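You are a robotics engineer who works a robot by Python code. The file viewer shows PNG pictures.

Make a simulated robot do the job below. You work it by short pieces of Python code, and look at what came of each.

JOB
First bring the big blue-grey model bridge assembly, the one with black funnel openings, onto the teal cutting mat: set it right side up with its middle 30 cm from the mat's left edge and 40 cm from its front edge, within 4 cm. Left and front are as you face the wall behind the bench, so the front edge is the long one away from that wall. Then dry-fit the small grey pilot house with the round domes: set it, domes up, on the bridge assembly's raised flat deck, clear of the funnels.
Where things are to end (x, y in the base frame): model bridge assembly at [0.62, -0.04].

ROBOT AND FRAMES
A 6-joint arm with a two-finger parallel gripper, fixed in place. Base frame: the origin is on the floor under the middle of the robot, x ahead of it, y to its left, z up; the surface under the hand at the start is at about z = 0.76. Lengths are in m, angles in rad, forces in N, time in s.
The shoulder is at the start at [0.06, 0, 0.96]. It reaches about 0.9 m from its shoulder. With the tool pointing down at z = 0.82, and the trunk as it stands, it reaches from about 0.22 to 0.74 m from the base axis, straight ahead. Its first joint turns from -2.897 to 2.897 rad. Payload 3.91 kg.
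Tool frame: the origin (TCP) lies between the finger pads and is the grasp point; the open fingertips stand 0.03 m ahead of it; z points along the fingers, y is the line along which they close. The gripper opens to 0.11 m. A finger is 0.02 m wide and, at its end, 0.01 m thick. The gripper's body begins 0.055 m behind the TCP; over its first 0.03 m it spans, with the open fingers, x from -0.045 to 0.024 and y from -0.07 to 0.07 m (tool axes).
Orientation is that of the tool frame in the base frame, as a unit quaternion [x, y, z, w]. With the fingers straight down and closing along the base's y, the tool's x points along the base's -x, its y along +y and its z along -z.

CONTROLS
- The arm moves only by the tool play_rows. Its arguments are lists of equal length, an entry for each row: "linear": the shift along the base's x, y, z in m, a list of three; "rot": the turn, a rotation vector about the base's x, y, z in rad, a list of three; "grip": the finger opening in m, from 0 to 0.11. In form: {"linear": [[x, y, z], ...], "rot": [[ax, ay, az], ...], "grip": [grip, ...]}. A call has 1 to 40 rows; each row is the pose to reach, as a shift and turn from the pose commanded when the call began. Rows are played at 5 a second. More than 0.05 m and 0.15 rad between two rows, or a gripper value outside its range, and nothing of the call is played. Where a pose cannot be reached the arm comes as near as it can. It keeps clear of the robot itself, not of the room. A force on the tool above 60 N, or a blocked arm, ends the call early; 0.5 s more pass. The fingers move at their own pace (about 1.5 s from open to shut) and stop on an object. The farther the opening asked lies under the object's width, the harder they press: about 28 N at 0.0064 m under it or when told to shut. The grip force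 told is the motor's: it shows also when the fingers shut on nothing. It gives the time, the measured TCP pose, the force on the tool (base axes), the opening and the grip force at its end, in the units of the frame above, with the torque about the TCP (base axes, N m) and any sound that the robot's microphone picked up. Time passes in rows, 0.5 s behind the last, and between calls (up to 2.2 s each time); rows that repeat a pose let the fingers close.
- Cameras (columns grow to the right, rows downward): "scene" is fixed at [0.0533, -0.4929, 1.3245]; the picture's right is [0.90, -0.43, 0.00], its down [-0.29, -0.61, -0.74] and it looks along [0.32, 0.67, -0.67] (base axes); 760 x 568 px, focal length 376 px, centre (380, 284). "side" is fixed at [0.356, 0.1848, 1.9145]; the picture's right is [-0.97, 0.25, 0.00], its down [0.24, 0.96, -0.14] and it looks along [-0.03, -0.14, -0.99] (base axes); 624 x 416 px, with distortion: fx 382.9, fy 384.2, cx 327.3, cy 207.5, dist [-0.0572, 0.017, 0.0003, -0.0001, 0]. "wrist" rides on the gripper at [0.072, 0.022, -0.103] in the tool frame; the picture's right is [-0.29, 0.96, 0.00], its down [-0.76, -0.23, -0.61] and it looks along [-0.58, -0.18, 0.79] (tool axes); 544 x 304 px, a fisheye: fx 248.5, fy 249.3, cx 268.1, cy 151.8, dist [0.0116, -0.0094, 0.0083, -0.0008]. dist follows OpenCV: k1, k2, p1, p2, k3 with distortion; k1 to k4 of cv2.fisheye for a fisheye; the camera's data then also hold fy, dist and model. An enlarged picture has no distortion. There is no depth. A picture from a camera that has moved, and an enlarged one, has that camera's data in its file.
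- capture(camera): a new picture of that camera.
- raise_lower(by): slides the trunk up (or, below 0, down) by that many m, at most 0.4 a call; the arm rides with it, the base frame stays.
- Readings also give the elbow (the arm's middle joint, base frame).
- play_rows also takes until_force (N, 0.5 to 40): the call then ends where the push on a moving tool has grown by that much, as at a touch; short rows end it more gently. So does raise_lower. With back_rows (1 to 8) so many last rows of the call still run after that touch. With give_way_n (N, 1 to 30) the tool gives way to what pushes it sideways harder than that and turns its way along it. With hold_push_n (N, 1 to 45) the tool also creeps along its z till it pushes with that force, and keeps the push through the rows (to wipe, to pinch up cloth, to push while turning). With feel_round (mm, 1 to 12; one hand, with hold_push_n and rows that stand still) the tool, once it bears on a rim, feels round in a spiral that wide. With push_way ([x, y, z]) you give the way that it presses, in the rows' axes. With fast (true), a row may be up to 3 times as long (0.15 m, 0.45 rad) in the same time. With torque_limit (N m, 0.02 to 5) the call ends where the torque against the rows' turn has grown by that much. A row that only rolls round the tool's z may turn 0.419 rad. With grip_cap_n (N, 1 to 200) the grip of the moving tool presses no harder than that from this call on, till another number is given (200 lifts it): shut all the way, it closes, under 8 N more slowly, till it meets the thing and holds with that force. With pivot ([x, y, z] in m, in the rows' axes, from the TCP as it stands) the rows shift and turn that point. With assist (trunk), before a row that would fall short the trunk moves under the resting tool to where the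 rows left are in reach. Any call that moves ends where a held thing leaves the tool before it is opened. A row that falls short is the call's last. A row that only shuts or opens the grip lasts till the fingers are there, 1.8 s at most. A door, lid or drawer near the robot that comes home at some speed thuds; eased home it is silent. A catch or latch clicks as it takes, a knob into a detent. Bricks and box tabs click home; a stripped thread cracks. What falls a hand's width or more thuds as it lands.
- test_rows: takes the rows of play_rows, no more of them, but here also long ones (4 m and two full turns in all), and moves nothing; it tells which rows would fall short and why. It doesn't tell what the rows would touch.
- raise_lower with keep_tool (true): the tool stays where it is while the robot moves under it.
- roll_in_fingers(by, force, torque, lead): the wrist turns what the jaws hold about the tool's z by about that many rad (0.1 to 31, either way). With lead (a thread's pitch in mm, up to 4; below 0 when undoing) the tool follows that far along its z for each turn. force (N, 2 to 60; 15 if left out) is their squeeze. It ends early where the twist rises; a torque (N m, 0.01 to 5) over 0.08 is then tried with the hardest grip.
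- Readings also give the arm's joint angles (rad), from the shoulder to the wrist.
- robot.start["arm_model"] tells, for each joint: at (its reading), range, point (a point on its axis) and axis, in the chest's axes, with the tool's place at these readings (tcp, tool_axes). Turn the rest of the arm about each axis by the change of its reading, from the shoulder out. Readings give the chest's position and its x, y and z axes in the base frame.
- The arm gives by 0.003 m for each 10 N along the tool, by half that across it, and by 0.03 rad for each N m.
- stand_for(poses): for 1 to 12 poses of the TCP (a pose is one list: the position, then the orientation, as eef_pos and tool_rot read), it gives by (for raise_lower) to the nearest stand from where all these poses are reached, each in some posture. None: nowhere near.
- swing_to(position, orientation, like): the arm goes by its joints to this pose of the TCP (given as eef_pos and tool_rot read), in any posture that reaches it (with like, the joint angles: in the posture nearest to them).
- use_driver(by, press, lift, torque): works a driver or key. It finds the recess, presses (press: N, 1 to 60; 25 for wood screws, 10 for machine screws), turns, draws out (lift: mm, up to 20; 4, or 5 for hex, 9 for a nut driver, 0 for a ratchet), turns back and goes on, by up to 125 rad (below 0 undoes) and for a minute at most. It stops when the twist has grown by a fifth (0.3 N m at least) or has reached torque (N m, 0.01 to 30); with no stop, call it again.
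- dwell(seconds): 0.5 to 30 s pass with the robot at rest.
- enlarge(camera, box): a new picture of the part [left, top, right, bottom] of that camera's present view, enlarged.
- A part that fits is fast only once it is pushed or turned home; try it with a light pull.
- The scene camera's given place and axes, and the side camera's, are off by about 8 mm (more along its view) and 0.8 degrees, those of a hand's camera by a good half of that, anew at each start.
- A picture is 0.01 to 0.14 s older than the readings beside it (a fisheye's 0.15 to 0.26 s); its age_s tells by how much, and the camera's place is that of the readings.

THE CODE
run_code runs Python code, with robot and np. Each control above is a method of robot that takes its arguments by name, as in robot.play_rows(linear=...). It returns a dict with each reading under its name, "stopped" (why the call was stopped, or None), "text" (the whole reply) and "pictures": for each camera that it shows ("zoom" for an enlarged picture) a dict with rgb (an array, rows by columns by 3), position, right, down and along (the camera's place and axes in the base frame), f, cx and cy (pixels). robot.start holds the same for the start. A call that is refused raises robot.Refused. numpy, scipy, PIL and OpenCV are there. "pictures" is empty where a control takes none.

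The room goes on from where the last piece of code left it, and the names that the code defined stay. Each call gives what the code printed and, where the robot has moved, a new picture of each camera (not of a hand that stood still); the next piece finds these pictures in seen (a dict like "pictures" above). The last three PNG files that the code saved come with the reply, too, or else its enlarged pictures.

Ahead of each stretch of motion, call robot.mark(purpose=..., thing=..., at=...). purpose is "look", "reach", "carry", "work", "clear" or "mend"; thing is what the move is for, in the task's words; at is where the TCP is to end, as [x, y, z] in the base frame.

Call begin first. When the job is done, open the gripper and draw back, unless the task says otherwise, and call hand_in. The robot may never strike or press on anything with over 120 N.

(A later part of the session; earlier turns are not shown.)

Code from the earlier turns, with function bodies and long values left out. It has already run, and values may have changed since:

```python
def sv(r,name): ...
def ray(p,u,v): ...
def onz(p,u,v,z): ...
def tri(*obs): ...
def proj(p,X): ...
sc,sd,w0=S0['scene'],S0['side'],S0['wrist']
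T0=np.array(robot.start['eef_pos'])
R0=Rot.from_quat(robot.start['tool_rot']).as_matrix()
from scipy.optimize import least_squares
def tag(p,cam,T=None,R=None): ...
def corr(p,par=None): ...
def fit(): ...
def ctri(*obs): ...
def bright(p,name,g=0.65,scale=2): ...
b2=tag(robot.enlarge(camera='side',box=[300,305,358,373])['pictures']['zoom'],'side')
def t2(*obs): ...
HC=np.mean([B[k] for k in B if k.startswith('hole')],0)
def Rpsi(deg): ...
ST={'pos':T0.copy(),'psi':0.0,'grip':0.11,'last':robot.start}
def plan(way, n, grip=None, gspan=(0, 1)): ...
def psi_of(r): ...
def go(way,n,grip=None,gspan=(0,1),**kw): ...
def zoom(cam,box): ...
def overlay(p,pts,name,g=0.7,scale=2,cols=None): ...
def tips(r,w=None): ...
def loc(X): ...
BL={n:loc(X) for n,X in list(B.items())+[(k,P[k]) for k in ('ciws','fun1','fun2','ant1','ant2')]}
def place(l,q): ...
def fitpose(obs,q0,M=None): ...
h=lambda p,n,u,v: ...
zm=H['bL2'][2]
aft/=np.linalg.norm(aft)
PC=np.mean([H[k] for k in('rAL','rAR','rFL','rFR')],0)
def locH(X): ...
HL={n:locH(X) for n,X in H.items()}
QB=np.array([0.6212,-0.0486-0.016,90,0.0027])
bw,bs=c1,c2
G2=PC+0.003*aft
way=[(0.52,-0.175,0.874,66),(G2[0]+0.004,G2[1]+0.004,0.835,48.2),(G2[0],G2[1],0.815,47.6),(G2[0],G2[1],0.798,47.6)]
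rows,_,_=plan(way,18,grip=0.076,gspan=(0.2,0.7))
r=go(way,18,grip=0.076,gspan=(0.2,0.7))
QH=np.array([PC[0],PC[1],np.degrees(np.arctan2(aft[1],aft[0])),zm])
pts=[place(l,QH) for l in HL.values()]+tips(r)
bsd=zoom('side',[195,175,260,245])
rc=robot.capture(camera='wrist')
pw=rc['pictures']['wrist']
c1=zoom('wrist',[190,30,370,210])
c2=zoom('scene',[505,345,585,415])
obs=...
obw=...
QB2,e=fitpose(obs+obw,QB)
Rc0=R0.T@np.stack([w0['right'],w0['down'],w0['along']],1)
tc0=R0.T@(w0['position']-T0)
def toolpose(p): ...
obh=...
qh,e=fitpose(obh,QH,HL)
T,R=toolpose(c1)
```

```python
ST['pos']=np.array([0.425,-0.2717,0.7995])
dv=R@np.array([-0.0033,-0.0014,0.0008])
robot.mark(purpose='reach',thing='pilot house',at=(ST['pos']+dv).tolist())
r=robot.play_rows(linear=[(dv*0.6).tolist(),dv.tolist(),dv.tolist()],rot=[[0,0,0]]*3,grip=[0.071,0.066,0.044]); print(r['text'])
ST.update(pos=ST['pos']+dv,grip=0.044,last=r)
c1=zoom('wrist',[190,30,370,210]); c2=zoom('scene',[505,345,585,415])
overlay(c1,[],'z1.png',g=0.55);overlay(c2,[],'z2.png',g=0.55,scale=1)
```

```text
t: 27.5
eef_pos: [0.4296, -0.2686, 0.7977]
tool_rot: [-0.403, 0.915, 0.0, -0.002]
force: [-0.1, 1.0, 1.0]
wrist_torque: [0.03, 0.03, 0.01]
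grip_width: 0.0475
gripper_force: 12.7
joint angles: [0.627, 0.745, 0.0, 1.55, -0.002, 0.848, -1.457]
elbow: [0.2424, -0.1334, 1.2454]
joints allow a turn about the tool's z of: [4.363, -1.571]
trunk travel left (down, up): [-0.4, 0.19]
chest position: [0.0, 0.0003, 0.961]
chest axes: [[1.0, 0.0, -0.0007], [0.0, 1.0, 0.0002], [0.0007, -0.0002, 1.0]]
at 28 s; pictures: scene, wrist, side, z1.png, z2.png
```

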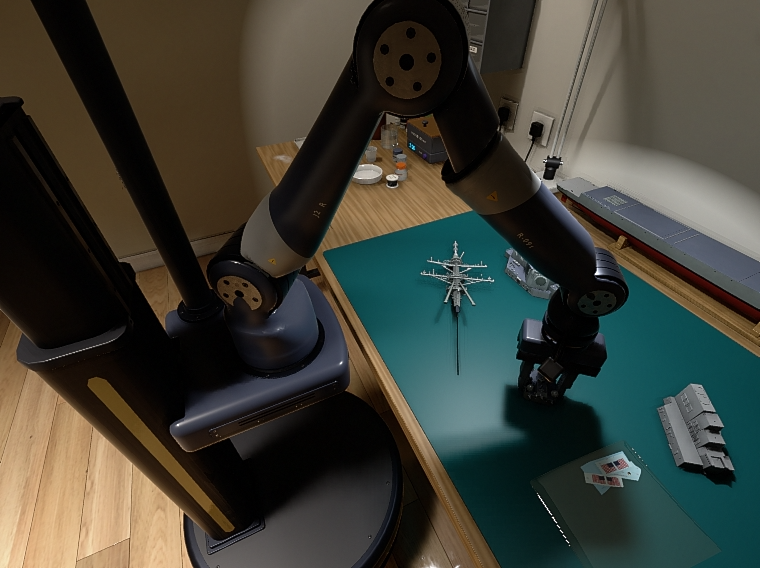

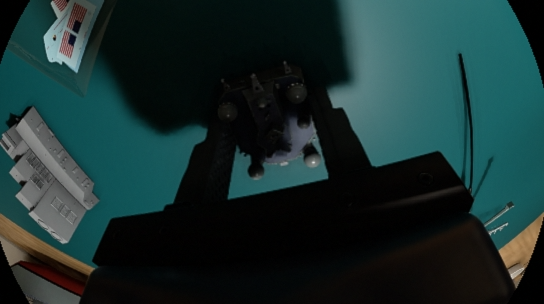

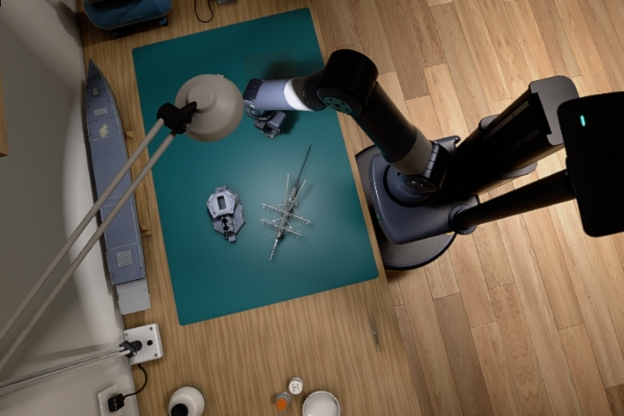

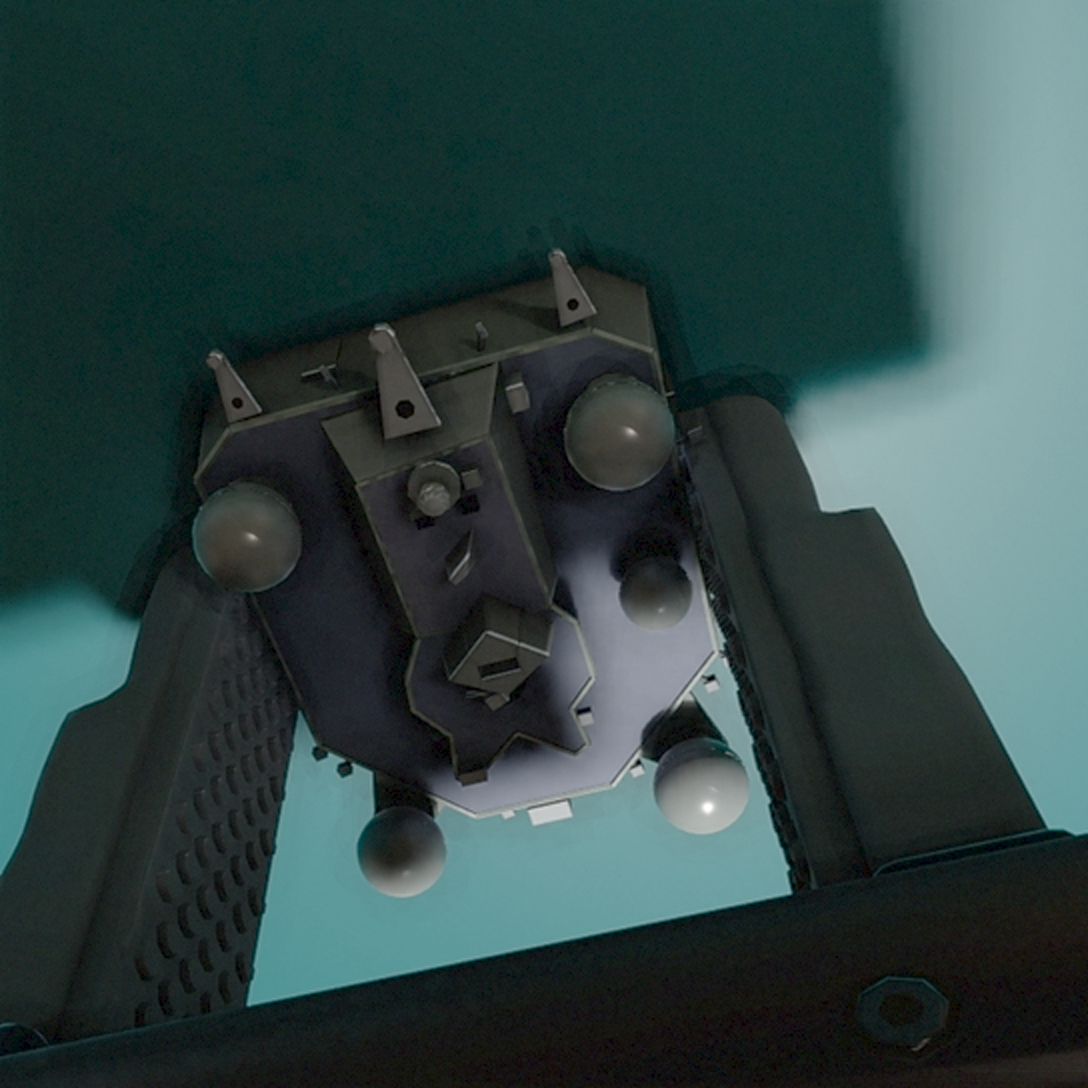

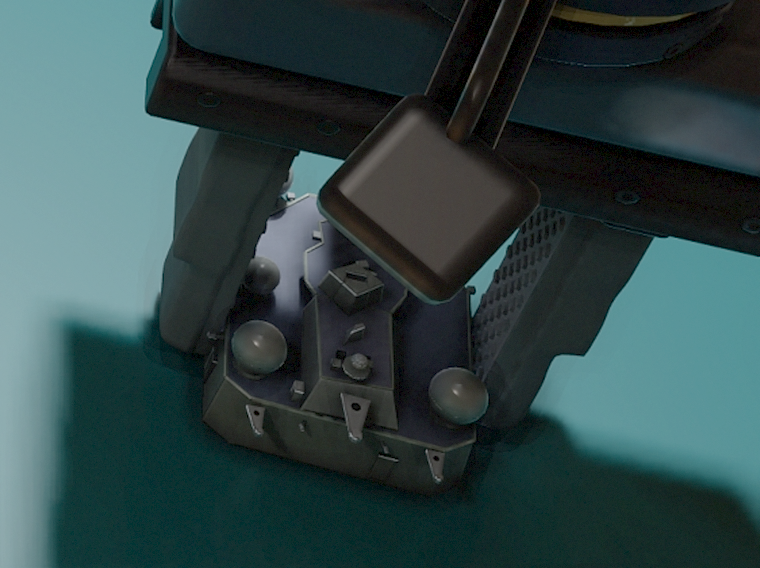

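```python
obh=[h(c1,'d1',701,785),h(c1,'d2',402,852),h(c1,'d3',247,537),h(c1,'d4',620,433),h(c1,'d5',656,594),h(c1,'spL',557,256),h(c1,'spM',382,336),h(c1,'spR',215,358),h(c1,'top',499,668),h(c1,'fbox',549,812),h(c1,'rFL',614,784),h(c1,'rFR',474,816),h(c1,'rL1',719,649),h(c1,'rAL',594,329),h(c1,'rAR',227,429)]
qh,e=fitpose(obh,QH,HL);print(qh,e)
T,R=toolpose(c1); off=R.T@(np.array([qh[0],qh[1],qh[3]])-T); dpsi=qh[2]-np.degrees(np.arctan2(-R[1,0],-R[0,0])); print(T,ST['pos'],off,dpsi)
refH=c1; obh_ref=obh
psiP=(QB2[2]-dpsi+180)%360-180; Rp=Rpsi(psiP).as_matrix()
deck=np.array([QB2[0],QB2[1],0.8111+QB2[3]])
TP=deck-Rp@off; print('target',TP,psiP)
ST['pos']=np.array([0.428,-0.2697,0.7985])
robot.mark(purpose='carry',thing='pilot house',at=TP.tolist())
way=[(0.433,-0.265,0.825,44),(0.52,-0.19,0.862,-15),(0.605,-0.085,0.874,-80),(TP[0],TP[1],TP[2]+0.012,psiP)]
rows,_,_=plan(way,30); print(robot.test_rows(**rows)['text'])
```

```text
[   0.431    -0.2675 -133.092     0.763 ] [-0.5 -0.1 -0.5 -1.4  0.  -0.9 -0.1 -0.3  0.2 -1.  -0.1  1.2 -0.7  0.5
 -0.4  0.8  0.2  0.7  0.9  1.1 -0.3  0.5  0.6  0.2  0.2  0.4  0.7 -0.6
 -0.  -0.8]
[ 0.4294 -0.269   0.7985] [ 0.4283 -0.2702  0.7987] [-0.0022 -0.0001  0.0354] -180.75938859109846
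target [ 0.6199 -0.0631  0.8495] -88.86998278396482
max step 0.0165 0.146
every row is in reach
at 28 s; pictures: scene, wrist, side
```

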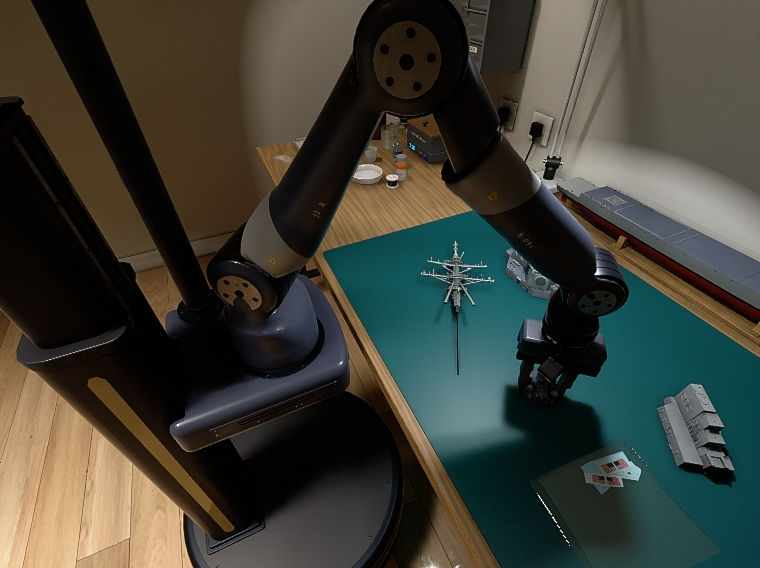

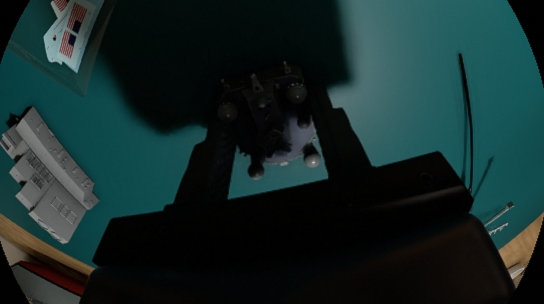

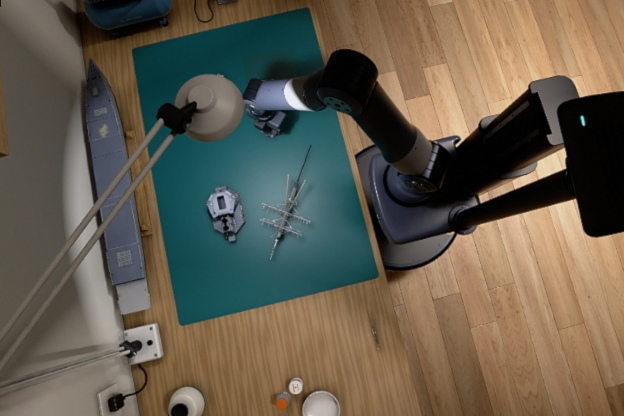

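```python
r=go(way,30)
c1=zoom('wrist',[190,30,370,210]); c2=zoom('scene',[510,225,590,295]); c3=zoom('wrist',[150,0,410,260])
pts=[place(l,QB2) for l in BL.values()]
overlay(c1,pts,'z1.png',g=0.45);overlay(c2,pts,'z2.png',g=0.5);overlay(c3,[],'z3.png',g=0.45)
print(toolpose(c1)[0])
```

```text
max step 0.0165 0.146
t: 33.8
eef_pos: [0.6218, -0.0622, 0.8604]
tool_rot: [0.7, 0.714, 0.0, 0.0]
force: [0.1, -1.3, 0.2]
wrist_torque: [0.01, -0.03, 0.01]
grip_width: 0.0475
gripper_force: 12.5
joint angles: [0.11, 0.881, 0.0, 1.058, -0.002, 1.199, 1.44]
elbow: [0.3214, -0.0312, 1.2155]
joints allow a turn about the tool's z of: [1.571, -4.363]
trunk travel left (down, up): [-0.4, 0.19]
chest position: [0.002, 0.0009, 0.9609]
chest axes: [[1.0, 0.0, -0.0011], [0.0, 1.0, -0.0003], [0.0011, 0.0003, 1.0]]
[ 0.6229 -0.0612  0.8599]
at 34 s; pictures: scene, wrist, side, z1.png, z2.png, z3.png
```

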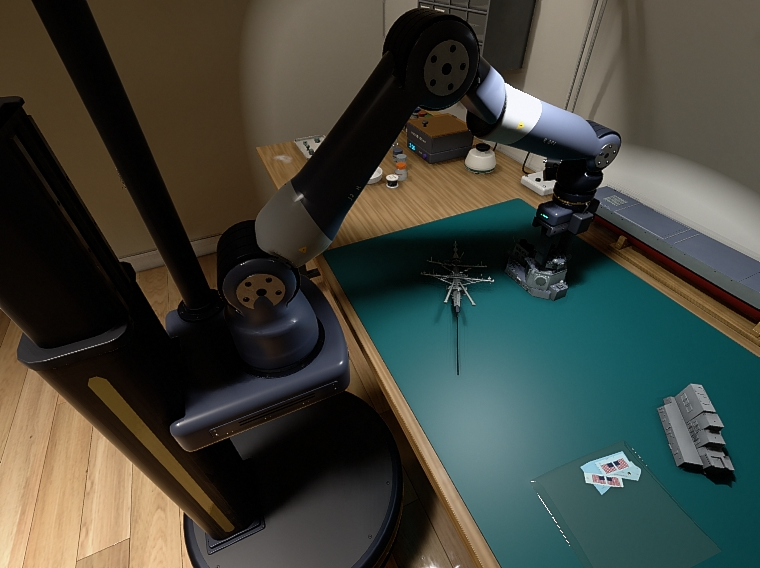

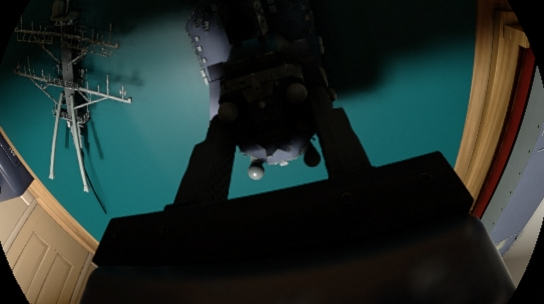

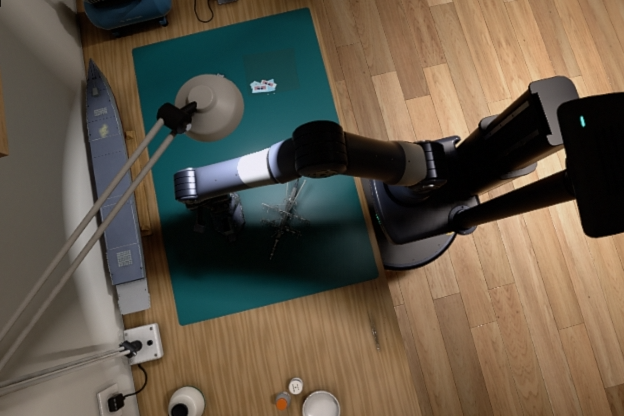

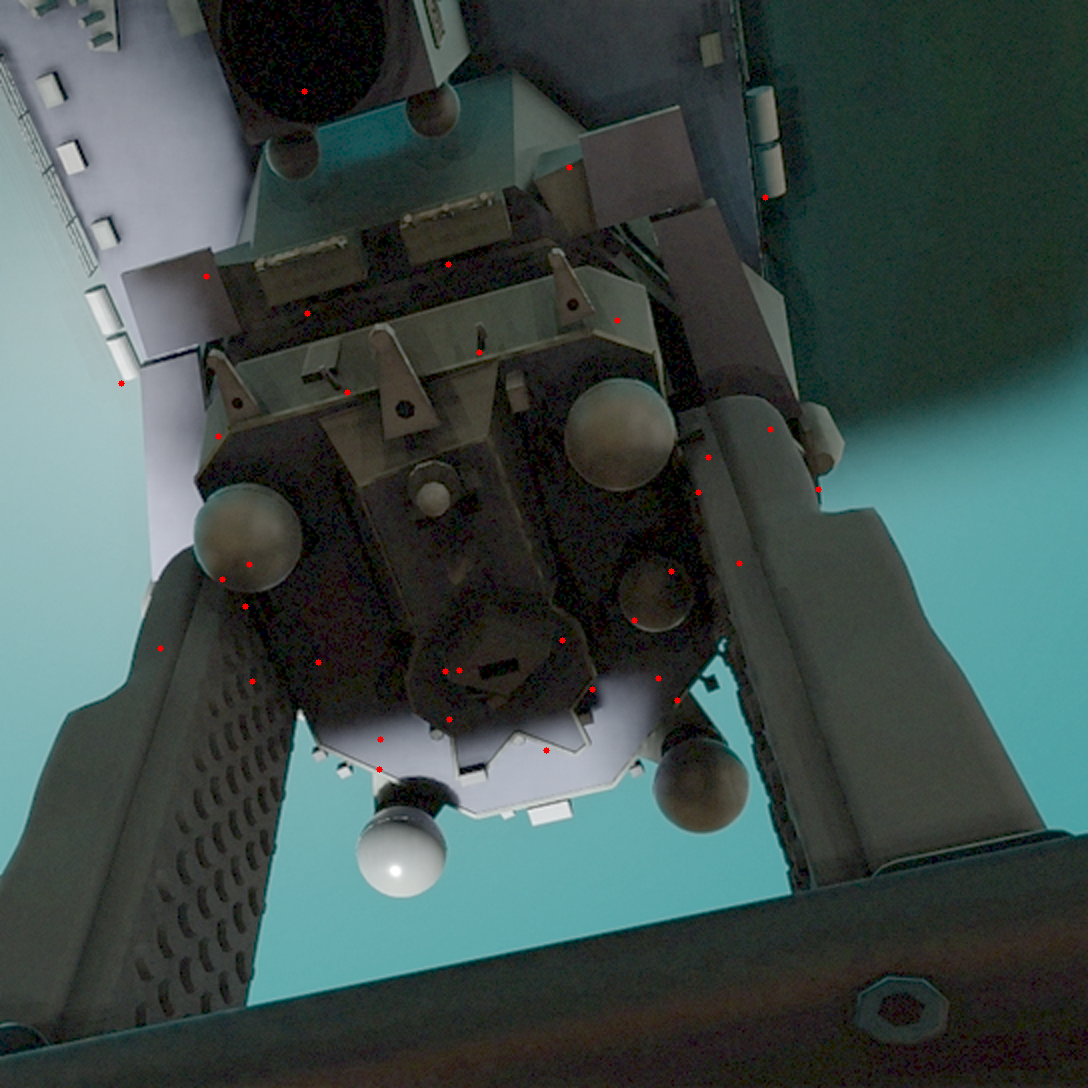

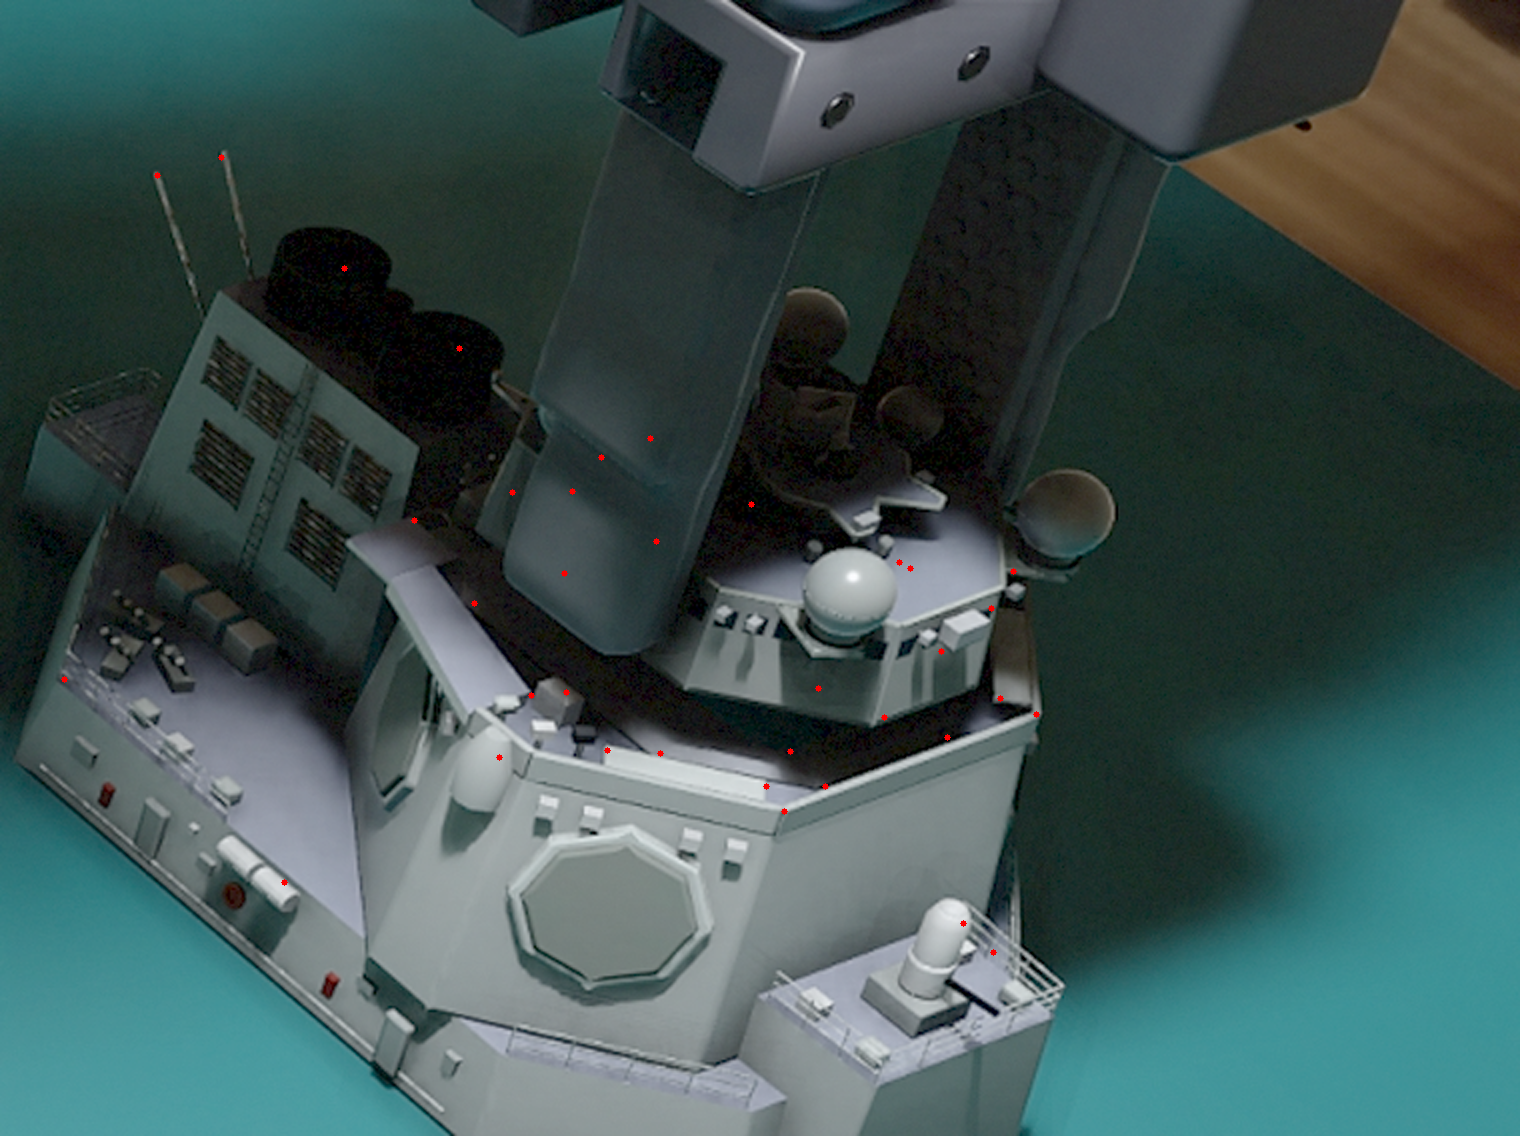

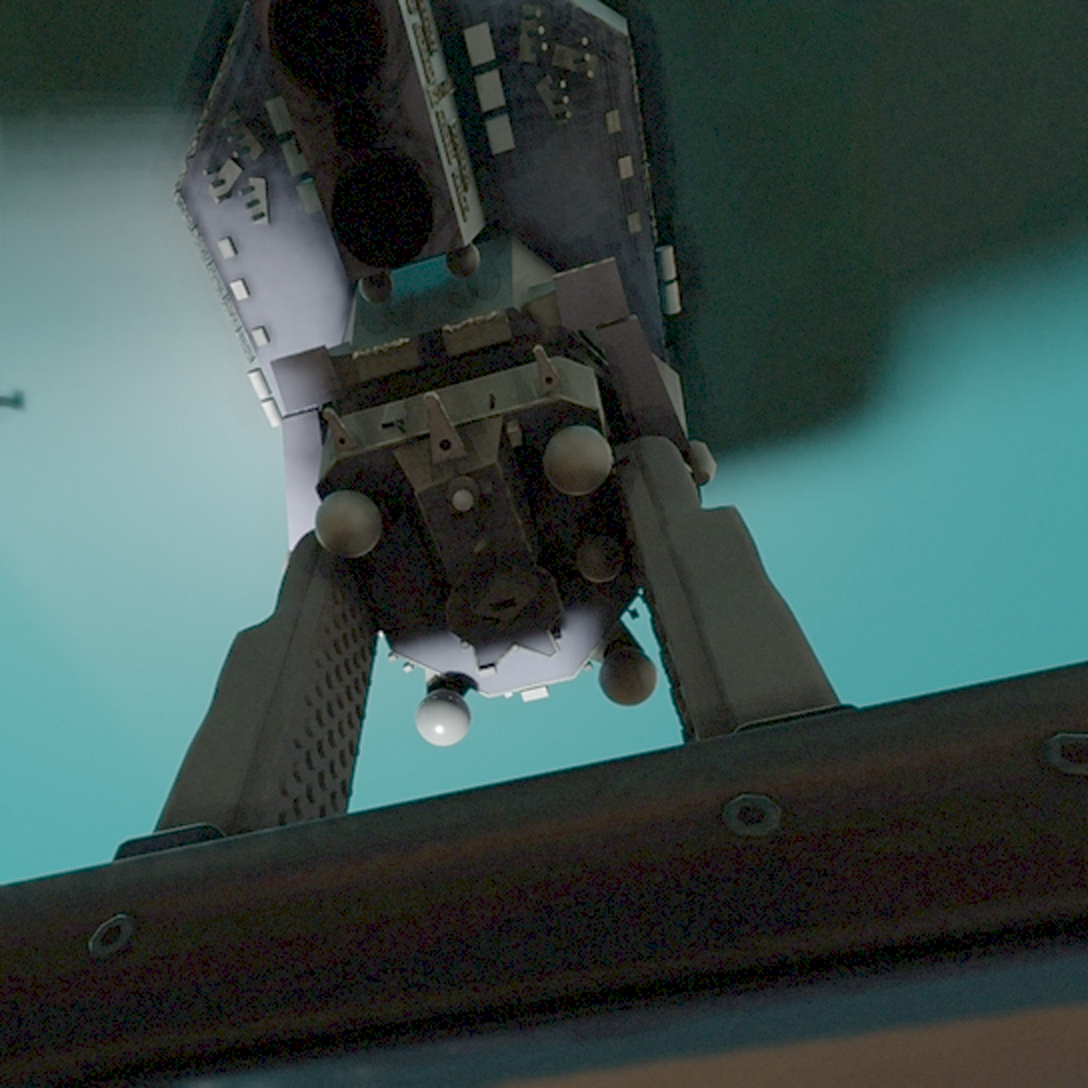

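```python
def tolocal(X,q):
    a=np.radians(q[2]); A=np.array([np.cos(a),np.sin(a),0]); Lt=np.array([A[1],-A[0],0]); d=X-np.array([q[0],q[1],0])
    return np.array([d@Lt,d@A,X[2]-q[3]])
Q0=np.array([HC[0],HC[1],68.953,0])
new={'pLfi':[(651,417),(661,689),(692,462)],'pLfo':[(696,406),(735,674),(742,467)],'pLao':[(699,445),(738,728),(736,507)],'pLai':[(659,454),(672,741),(689,501)],
     'pRfi':[(487,457),(400,761),(516,437)],'pRfo':[(441,468),(331,779),(469,432)],'pRao':[(451,505),(362,822),(467,472)],'pRai':[(495,494),(420,808),(513,478)]}
for n,o in new.items():
    f=lambda l:np.concatenate([proj(corr(p),place(l,q_))[0]-(np.array(uv)/2-.25) for p,q_,uv in zip((bsd,bw,b2),(QB2,QB2,Q0),o)])
    s=least_squares(f,[0,0.03,0.812],x_scale=.001); BL[n]=s.x; print(n,(s.x-[0,0,.759])*1e3,s.fun.round(1))
ob=[h(c1,'pLai',210,248),h(c1,'pLao',122,273),h(c1,'pLfo',142,360),h(c1,'pLfi',241,333),h(c1,'pRai',580,133),h(c1,'pRao',679,107),h(c1,'pRfo',703,203),h(c1,'pRfi',596,225),h(c1,'flagL',312,278),h(c1,'flagR',457,229)]
qb,e=fitpose(ob,QB2);print('bridge/wrist',qb,e)
qp,e=fitpose([(c1,n,u,v) for _,n,u,v in obh_ref],[0.62,-0.065,90,0.825],HL);print('pilot/wrist',qp,'dz',qp[3]-(0.8111+qb[3]))
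os_=[h(c2,'d2',850,593),h(c2,'d1',1066,514),h(c2,'d4',810,327),h(c2,'d5',910,416),h(c2,'bFR',871,724),h(c2,'bFL',977,685),h(c2,'fbox',964,620),h(c2,'rFL',1003,584),h(c2,'rR1',706,577)]
qs,e=fitpose(os_,[0.62,-0.065,90,0.825],HL);print('pilot/scene',qs,e)
qs,e=fitpose(os_,[0.62,-0.065,90,0.825],HL)
for zz in (0.823,0.825,0.827):
    M={n:l+[0,0,zz] for n,l in HL.items()}; print(zz,fitpose(os_,[0.62,-0.065,90],M)[0])
```

```text
pLfi [-18.6674  28.2788  51.5112] [-0.3  0.4 -0.5  0.1  1.1 -0.2]
pLfo [-29.9913  28.262   52.5899] [-0.9 -0.  -0.  -0.6  0.5  1. ]
pLao [-28.9729  37.5709  52.4695] [-0.4 -0.8  0.5 -0.8 -1.2  1.5]
pLai [-18.5873  37.4444  51.652 ] [-0.6 -0.2  0.2 -0.5 -0.   0.9]
pRfi [22.9229 27.9917 52.7076] [-1.6  0.1  1.1 -0.5 -0.2  0.2]
pRfo [34.2709 27.8682 53.2068] [-1.5 -0.2  1.8 -0.1 -1.1 -0.6]
pRao [33.2574 37.3115 52.4286] [-0.1 -0.5  0.3 -0.2 -0.5  0.5]
pRai [22.7386 37.2508 52.7544] [-1.4 -0.4  1.4 -0.6 -0.9  0.5]
bridge/wrist [ 0.6212 -0.0629 90.5924  0.0027] [-0.5 -1.2 -1.   0.3  2.3 -2.2 -0.5 -4.  -0.8  2.  -0.3 -1.1  1.1 -2.9
  1.8  0.2 -0.1  4.5 -1.9  4. ]
pilot/wrist [ 0.6228 -0.0633 90.4793  0.8246] dz 0.010890526490438202
pilot/scene [ 0.6196 -0.0669 89.4329  0.8265] [-2.6 -1.5 -0.3  0.3  0.1 -1.6  1.6 -2.  -2.9  0.3 -1.7 -0.6  1.4 -0.4
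 -0.2  0.5  4.6  4.9]
0.823 [ 0.6238 -0.064  89.434 ]
0.825 [ 0.6214 -0.0657 89.4334]
0.827 [ 0.619  -0.0673 89.4328]
at 34 s; pictures: none, as the robot has not moved
```

```python
zs=[0.002,0.005,0.007,0.0085,0.0097,0.0107,0.0117,0.0127,0.0137,0.0147]
lin=[[-0.0016*min(1,(i+1)/2),0.0003*min(1,(i+1)/2),-z] for i,z in enumerate(zs)]
r=robot.play_rows(linear=lin,rot=[[0,0,0]]*len(zs),grip=[0.044]*len(zs),until_force=2.2); print(r['text'])
ST.update(pos=np.array(r['eef_pos']),last=r)
c1=zoom('wrist',[190,30,370,210]); c2=zoom('scene',[520,235,580,290])
overlay(c1,[],'z1.png',g=0.45);overlay(c2,[],'z2.png',g=0.5)
print(toolpose(c1)[0])
```

```text
t: 35.9
eef_pos: [0.6219, -0.0616, 0.8508]
tool_rot: [0.7, 0.714, 0.001, 0.001]
force: [0.2, -0.5, 0.2]
wrist_torque: [-0.01, 0.0, -0.02]
grip_width: 0.0475
gripper_force: 12.6
joint angles: [0.11, 0.89, 0.0, 1.072, -0.002, 1.176, 1.44]
elbow: [0.3232, -0.0274, 1.2123]
joints allow a turn about the tool's z of: [1.571, -4.363]
trunk travel left (down, up): [-0.4, 0.19]
chest position: [0.002, 0.0009, 0.9609]
chest axes: [[1.0, 0.0, -0.0011], [0.0, 1.0, -0.0003], [0.0011, 0.0003, 1.0]]
stopped in row 8: the force on the tool changed by as much as was asked; the commanded pose now lies on the row's line, as far along as the tool got
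[ 0.6218 -0.0613  0.8523]
at 36 s; pictures: scene, wrist, side, z1.png, z2.png
```

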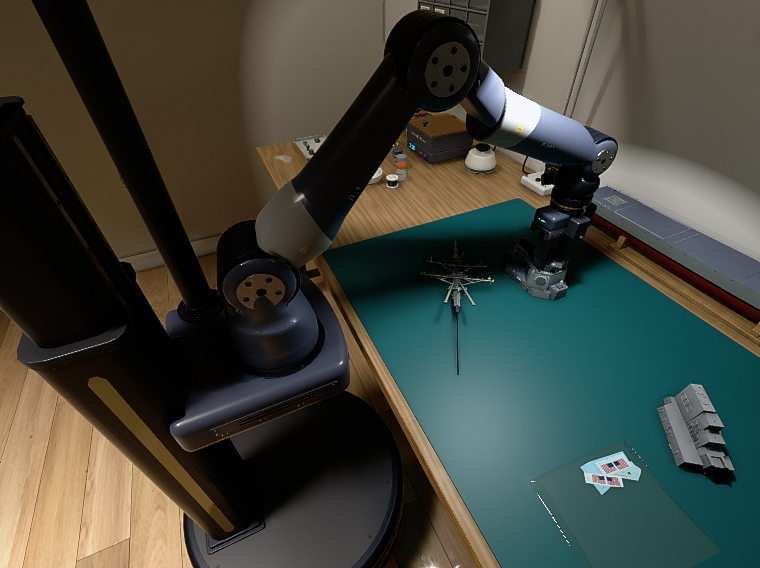

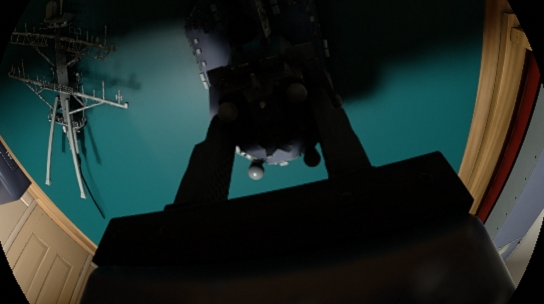

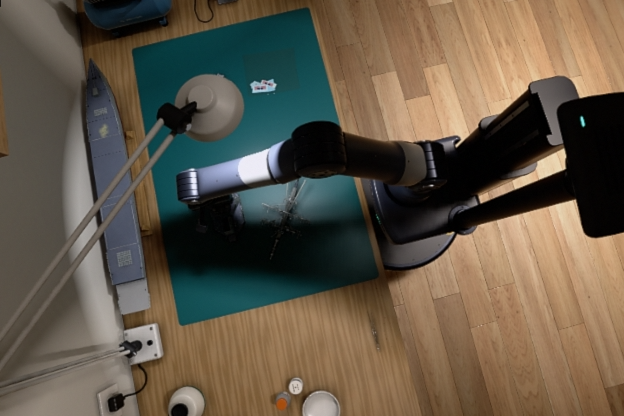

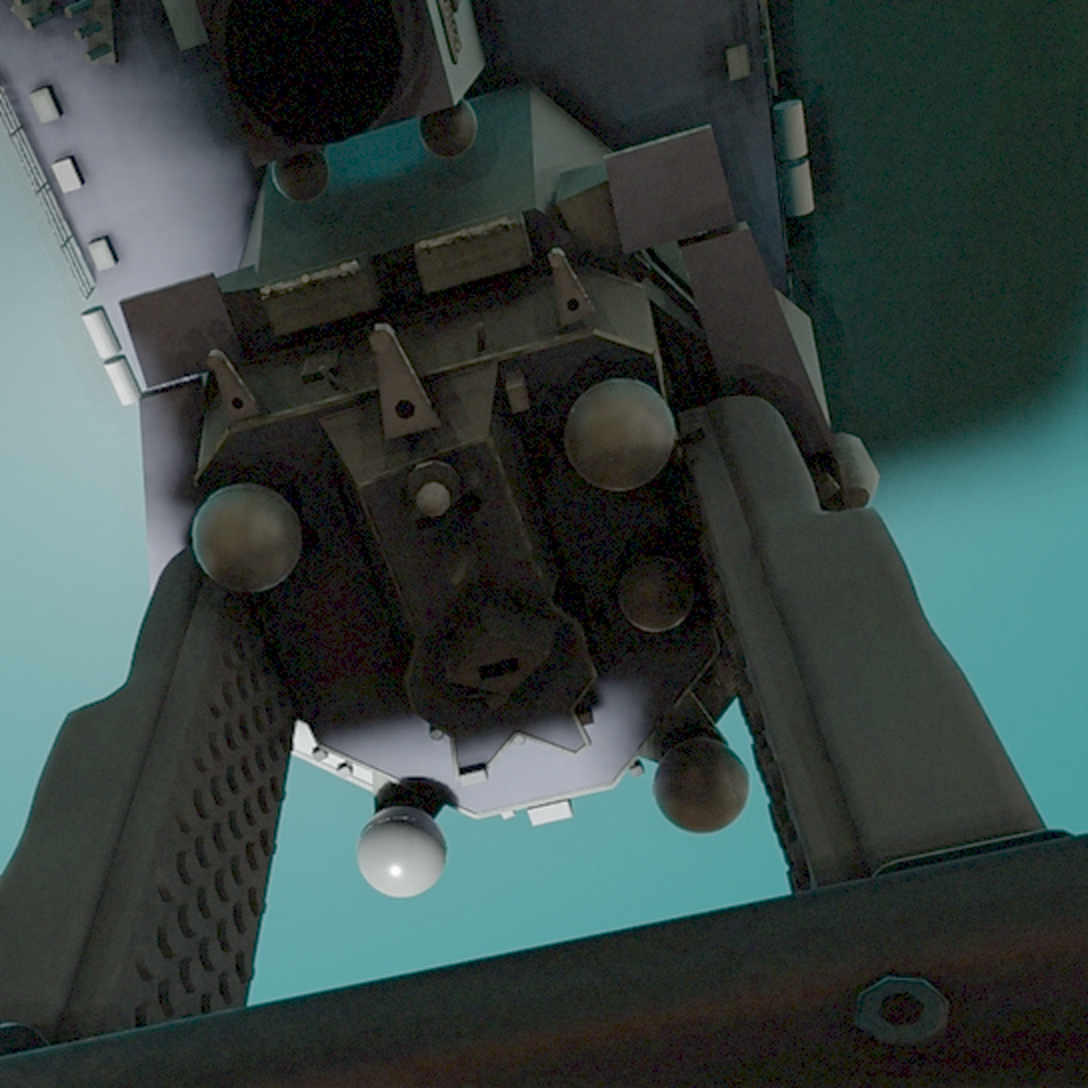

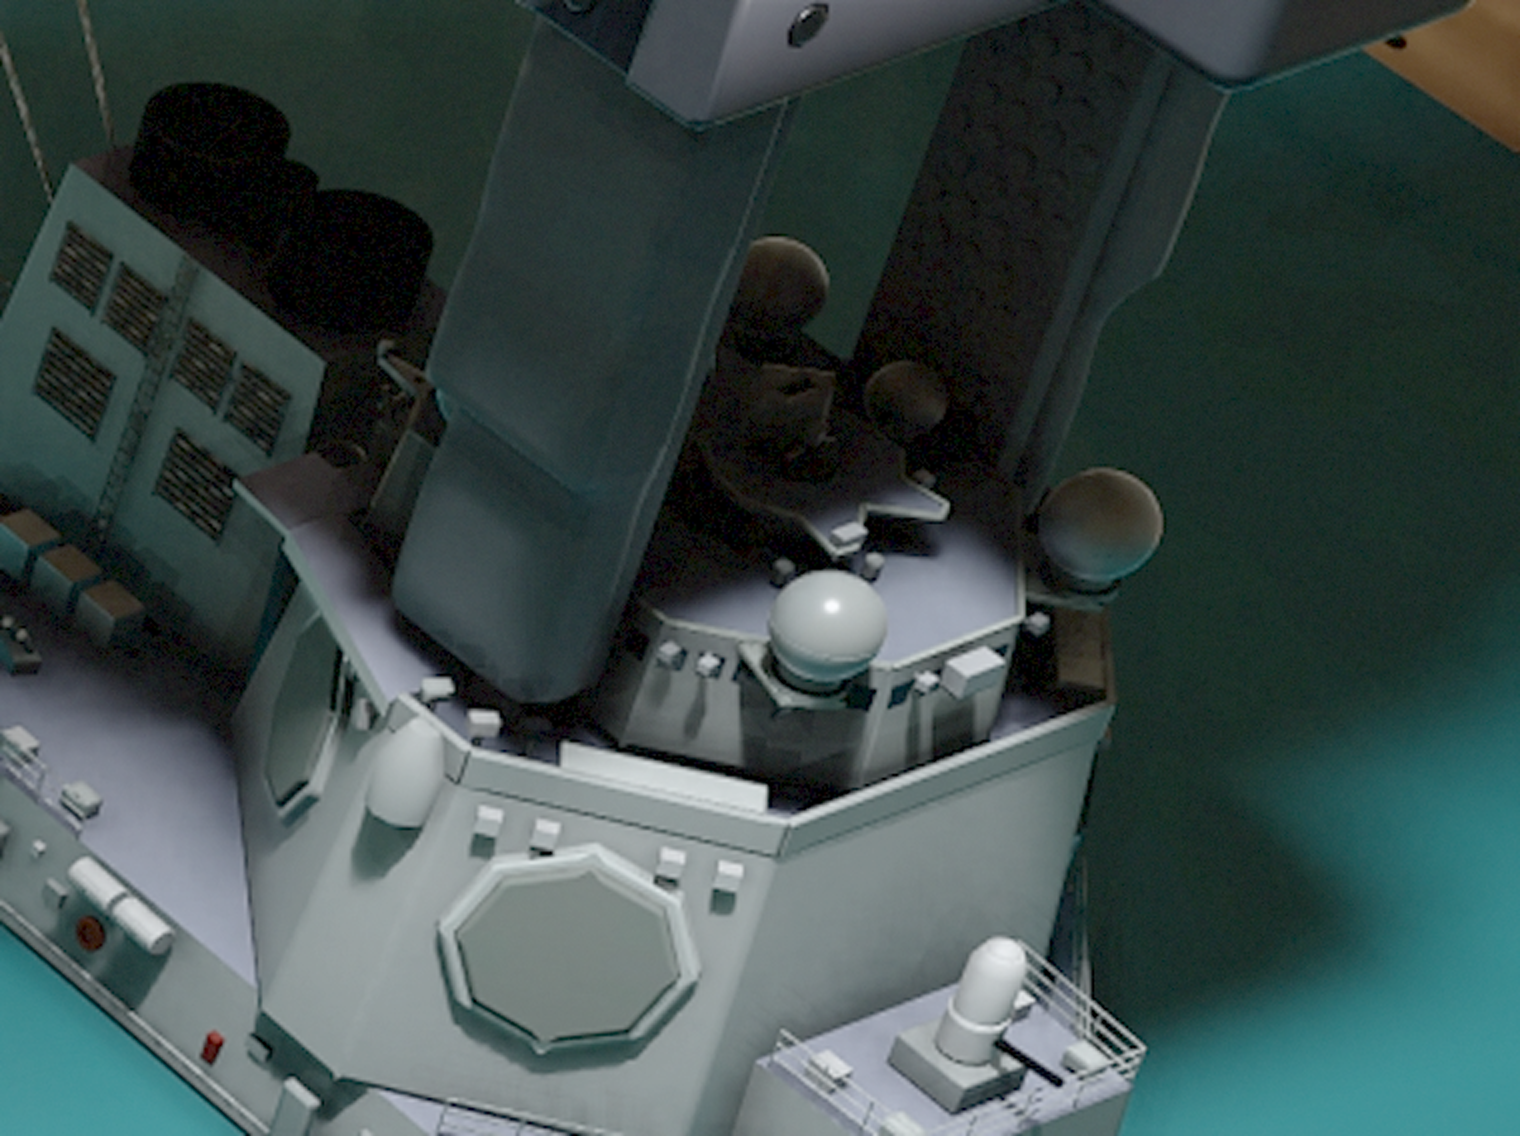

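```python
ob=[h(c1,'pLai',213,274),h(c1,'pLao',120,300),h(c1,'pLfo',143,391),h(c1,'pRai',605,154),h(c1,'pRao',710,125),h(c1,'pRfo',736,226),h(c1,'pRfi',622,251),h(c1,'flagL',321,306),h(c1,'flagR',474,254)]
qb,e=fitpose(ob,QB2);print('bridge/wrist',qb,e)
qp,e=fitpose([(c1,n,u,v) for _,n,u,v in obh_ref],[0.62,-0.065,90,0.825],HL);print('pilot/wrist',qp,'d',qp[:3]-qb[:3],'dz',qp[3]-(0.8111+qb[3]))
os_=[h(c2,'d2',828,625),h(c2,'d1',1101,523),h(c2,'d4',778,286),h(c2,'d5',905,400),h(c2,'fbox',974,661),h(c2,'rFL',1022,613),h(c2,'rR1',642,603)]
for zz in (0.813,0.8145,0.816):
    M={n:l+[0,0,zz] for n,l in HL.items()}; print(zz,fitpose(os_,[0.62,-0.065,90],M)[0])
```

```text
bridge/wrist [ 0.6219 -0.0633 90.4949  0.0043] [-0.4 -2.1 -0.8 -0.5  1.7 -3.3 -0.6  1.5 -0.  -0.8  0.4 -2.8  1.5 -0.7
 -0.   4.2 -1.5  4.2]
pilot/wrist [ 0.6217 -0.0634 90.4737  0.8171] d [-0.0001 -0.0002 -0.0211] dz 0.0016883523182160687
0.813 [ 0.6226 -0.0628 89.1934]
0.8145 [ 0.6208 -0.0641 89.1886]
0.816 [ 0.6191 -0.0653 89.1837]
at 36 s; pictures: none, as the robot has not moved
```

```python
ST['pos']=np.array([0.6205,-0.0625,0.8508]); ST['grip']=0.056
robot.mark(purpose='clear',thing='pilot house',at=[0.605,-0.045,0.945])
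rows,end,_=plan([(0.6205,-0.0625,0.885,psiP),(0.605,-0.045,0.945,psiP)],9,grip=0.11,gspan=(0.45,1))
rows['linear']=[[0,0,0]]+rows['linear']; rows['rot']=[[0,0,0]]+rows['rot']; rows['grip']=[0.056]+rows['grip']
r=robot.play_rows(**rows); print(r['text'])
ST.update(pos=end[:3].copy(),grip=0.11,last=r)
c1=zoom('wrist',[200,0,360,150]); c2=zoom('scene',[500,235,585,305]); c3=zoom('side',[195,175,260,245])
overlay(c1,[],'z1.png',g=0.5);overlay(c2,[],'z2.png',g=0.55);overlay(c3,[],'z3.png',g=0.55,scale=1)
```

```text
max step 0.0167 0.0
t: 38.6
eef_pos: [0.607, -0.0435, 0.9461]
tool_rot: [0.699, 0.715, -0.001, 0.002]
force: [-0.1, 0.3, 0.1]
wrist_torque: [-0.02, 0.02, -0.03]
grip_width: 0.1099
gripper_force: 0.1
joint angles: [0.079, 0.74, 0.0, 1.037, -0.003, 1.363, 1.473]
elbow: [0.2812, -0.0151, 1.2504]
joints allow a turn about the tool's z of: [1.396, -4.363]
trunk travel left (down, up): [-0.4, 0.19]
chest position: [0.0019, 0.0009, 0.9609]
chest axes: [[1.0, 0.0, -0.001], [0.0, 1.0, -0.0003], [0.001, 0.0003, 1.0]]
at 39 s; pictures: scene, wrist, side, z1.png, z2.png, z3.png
```

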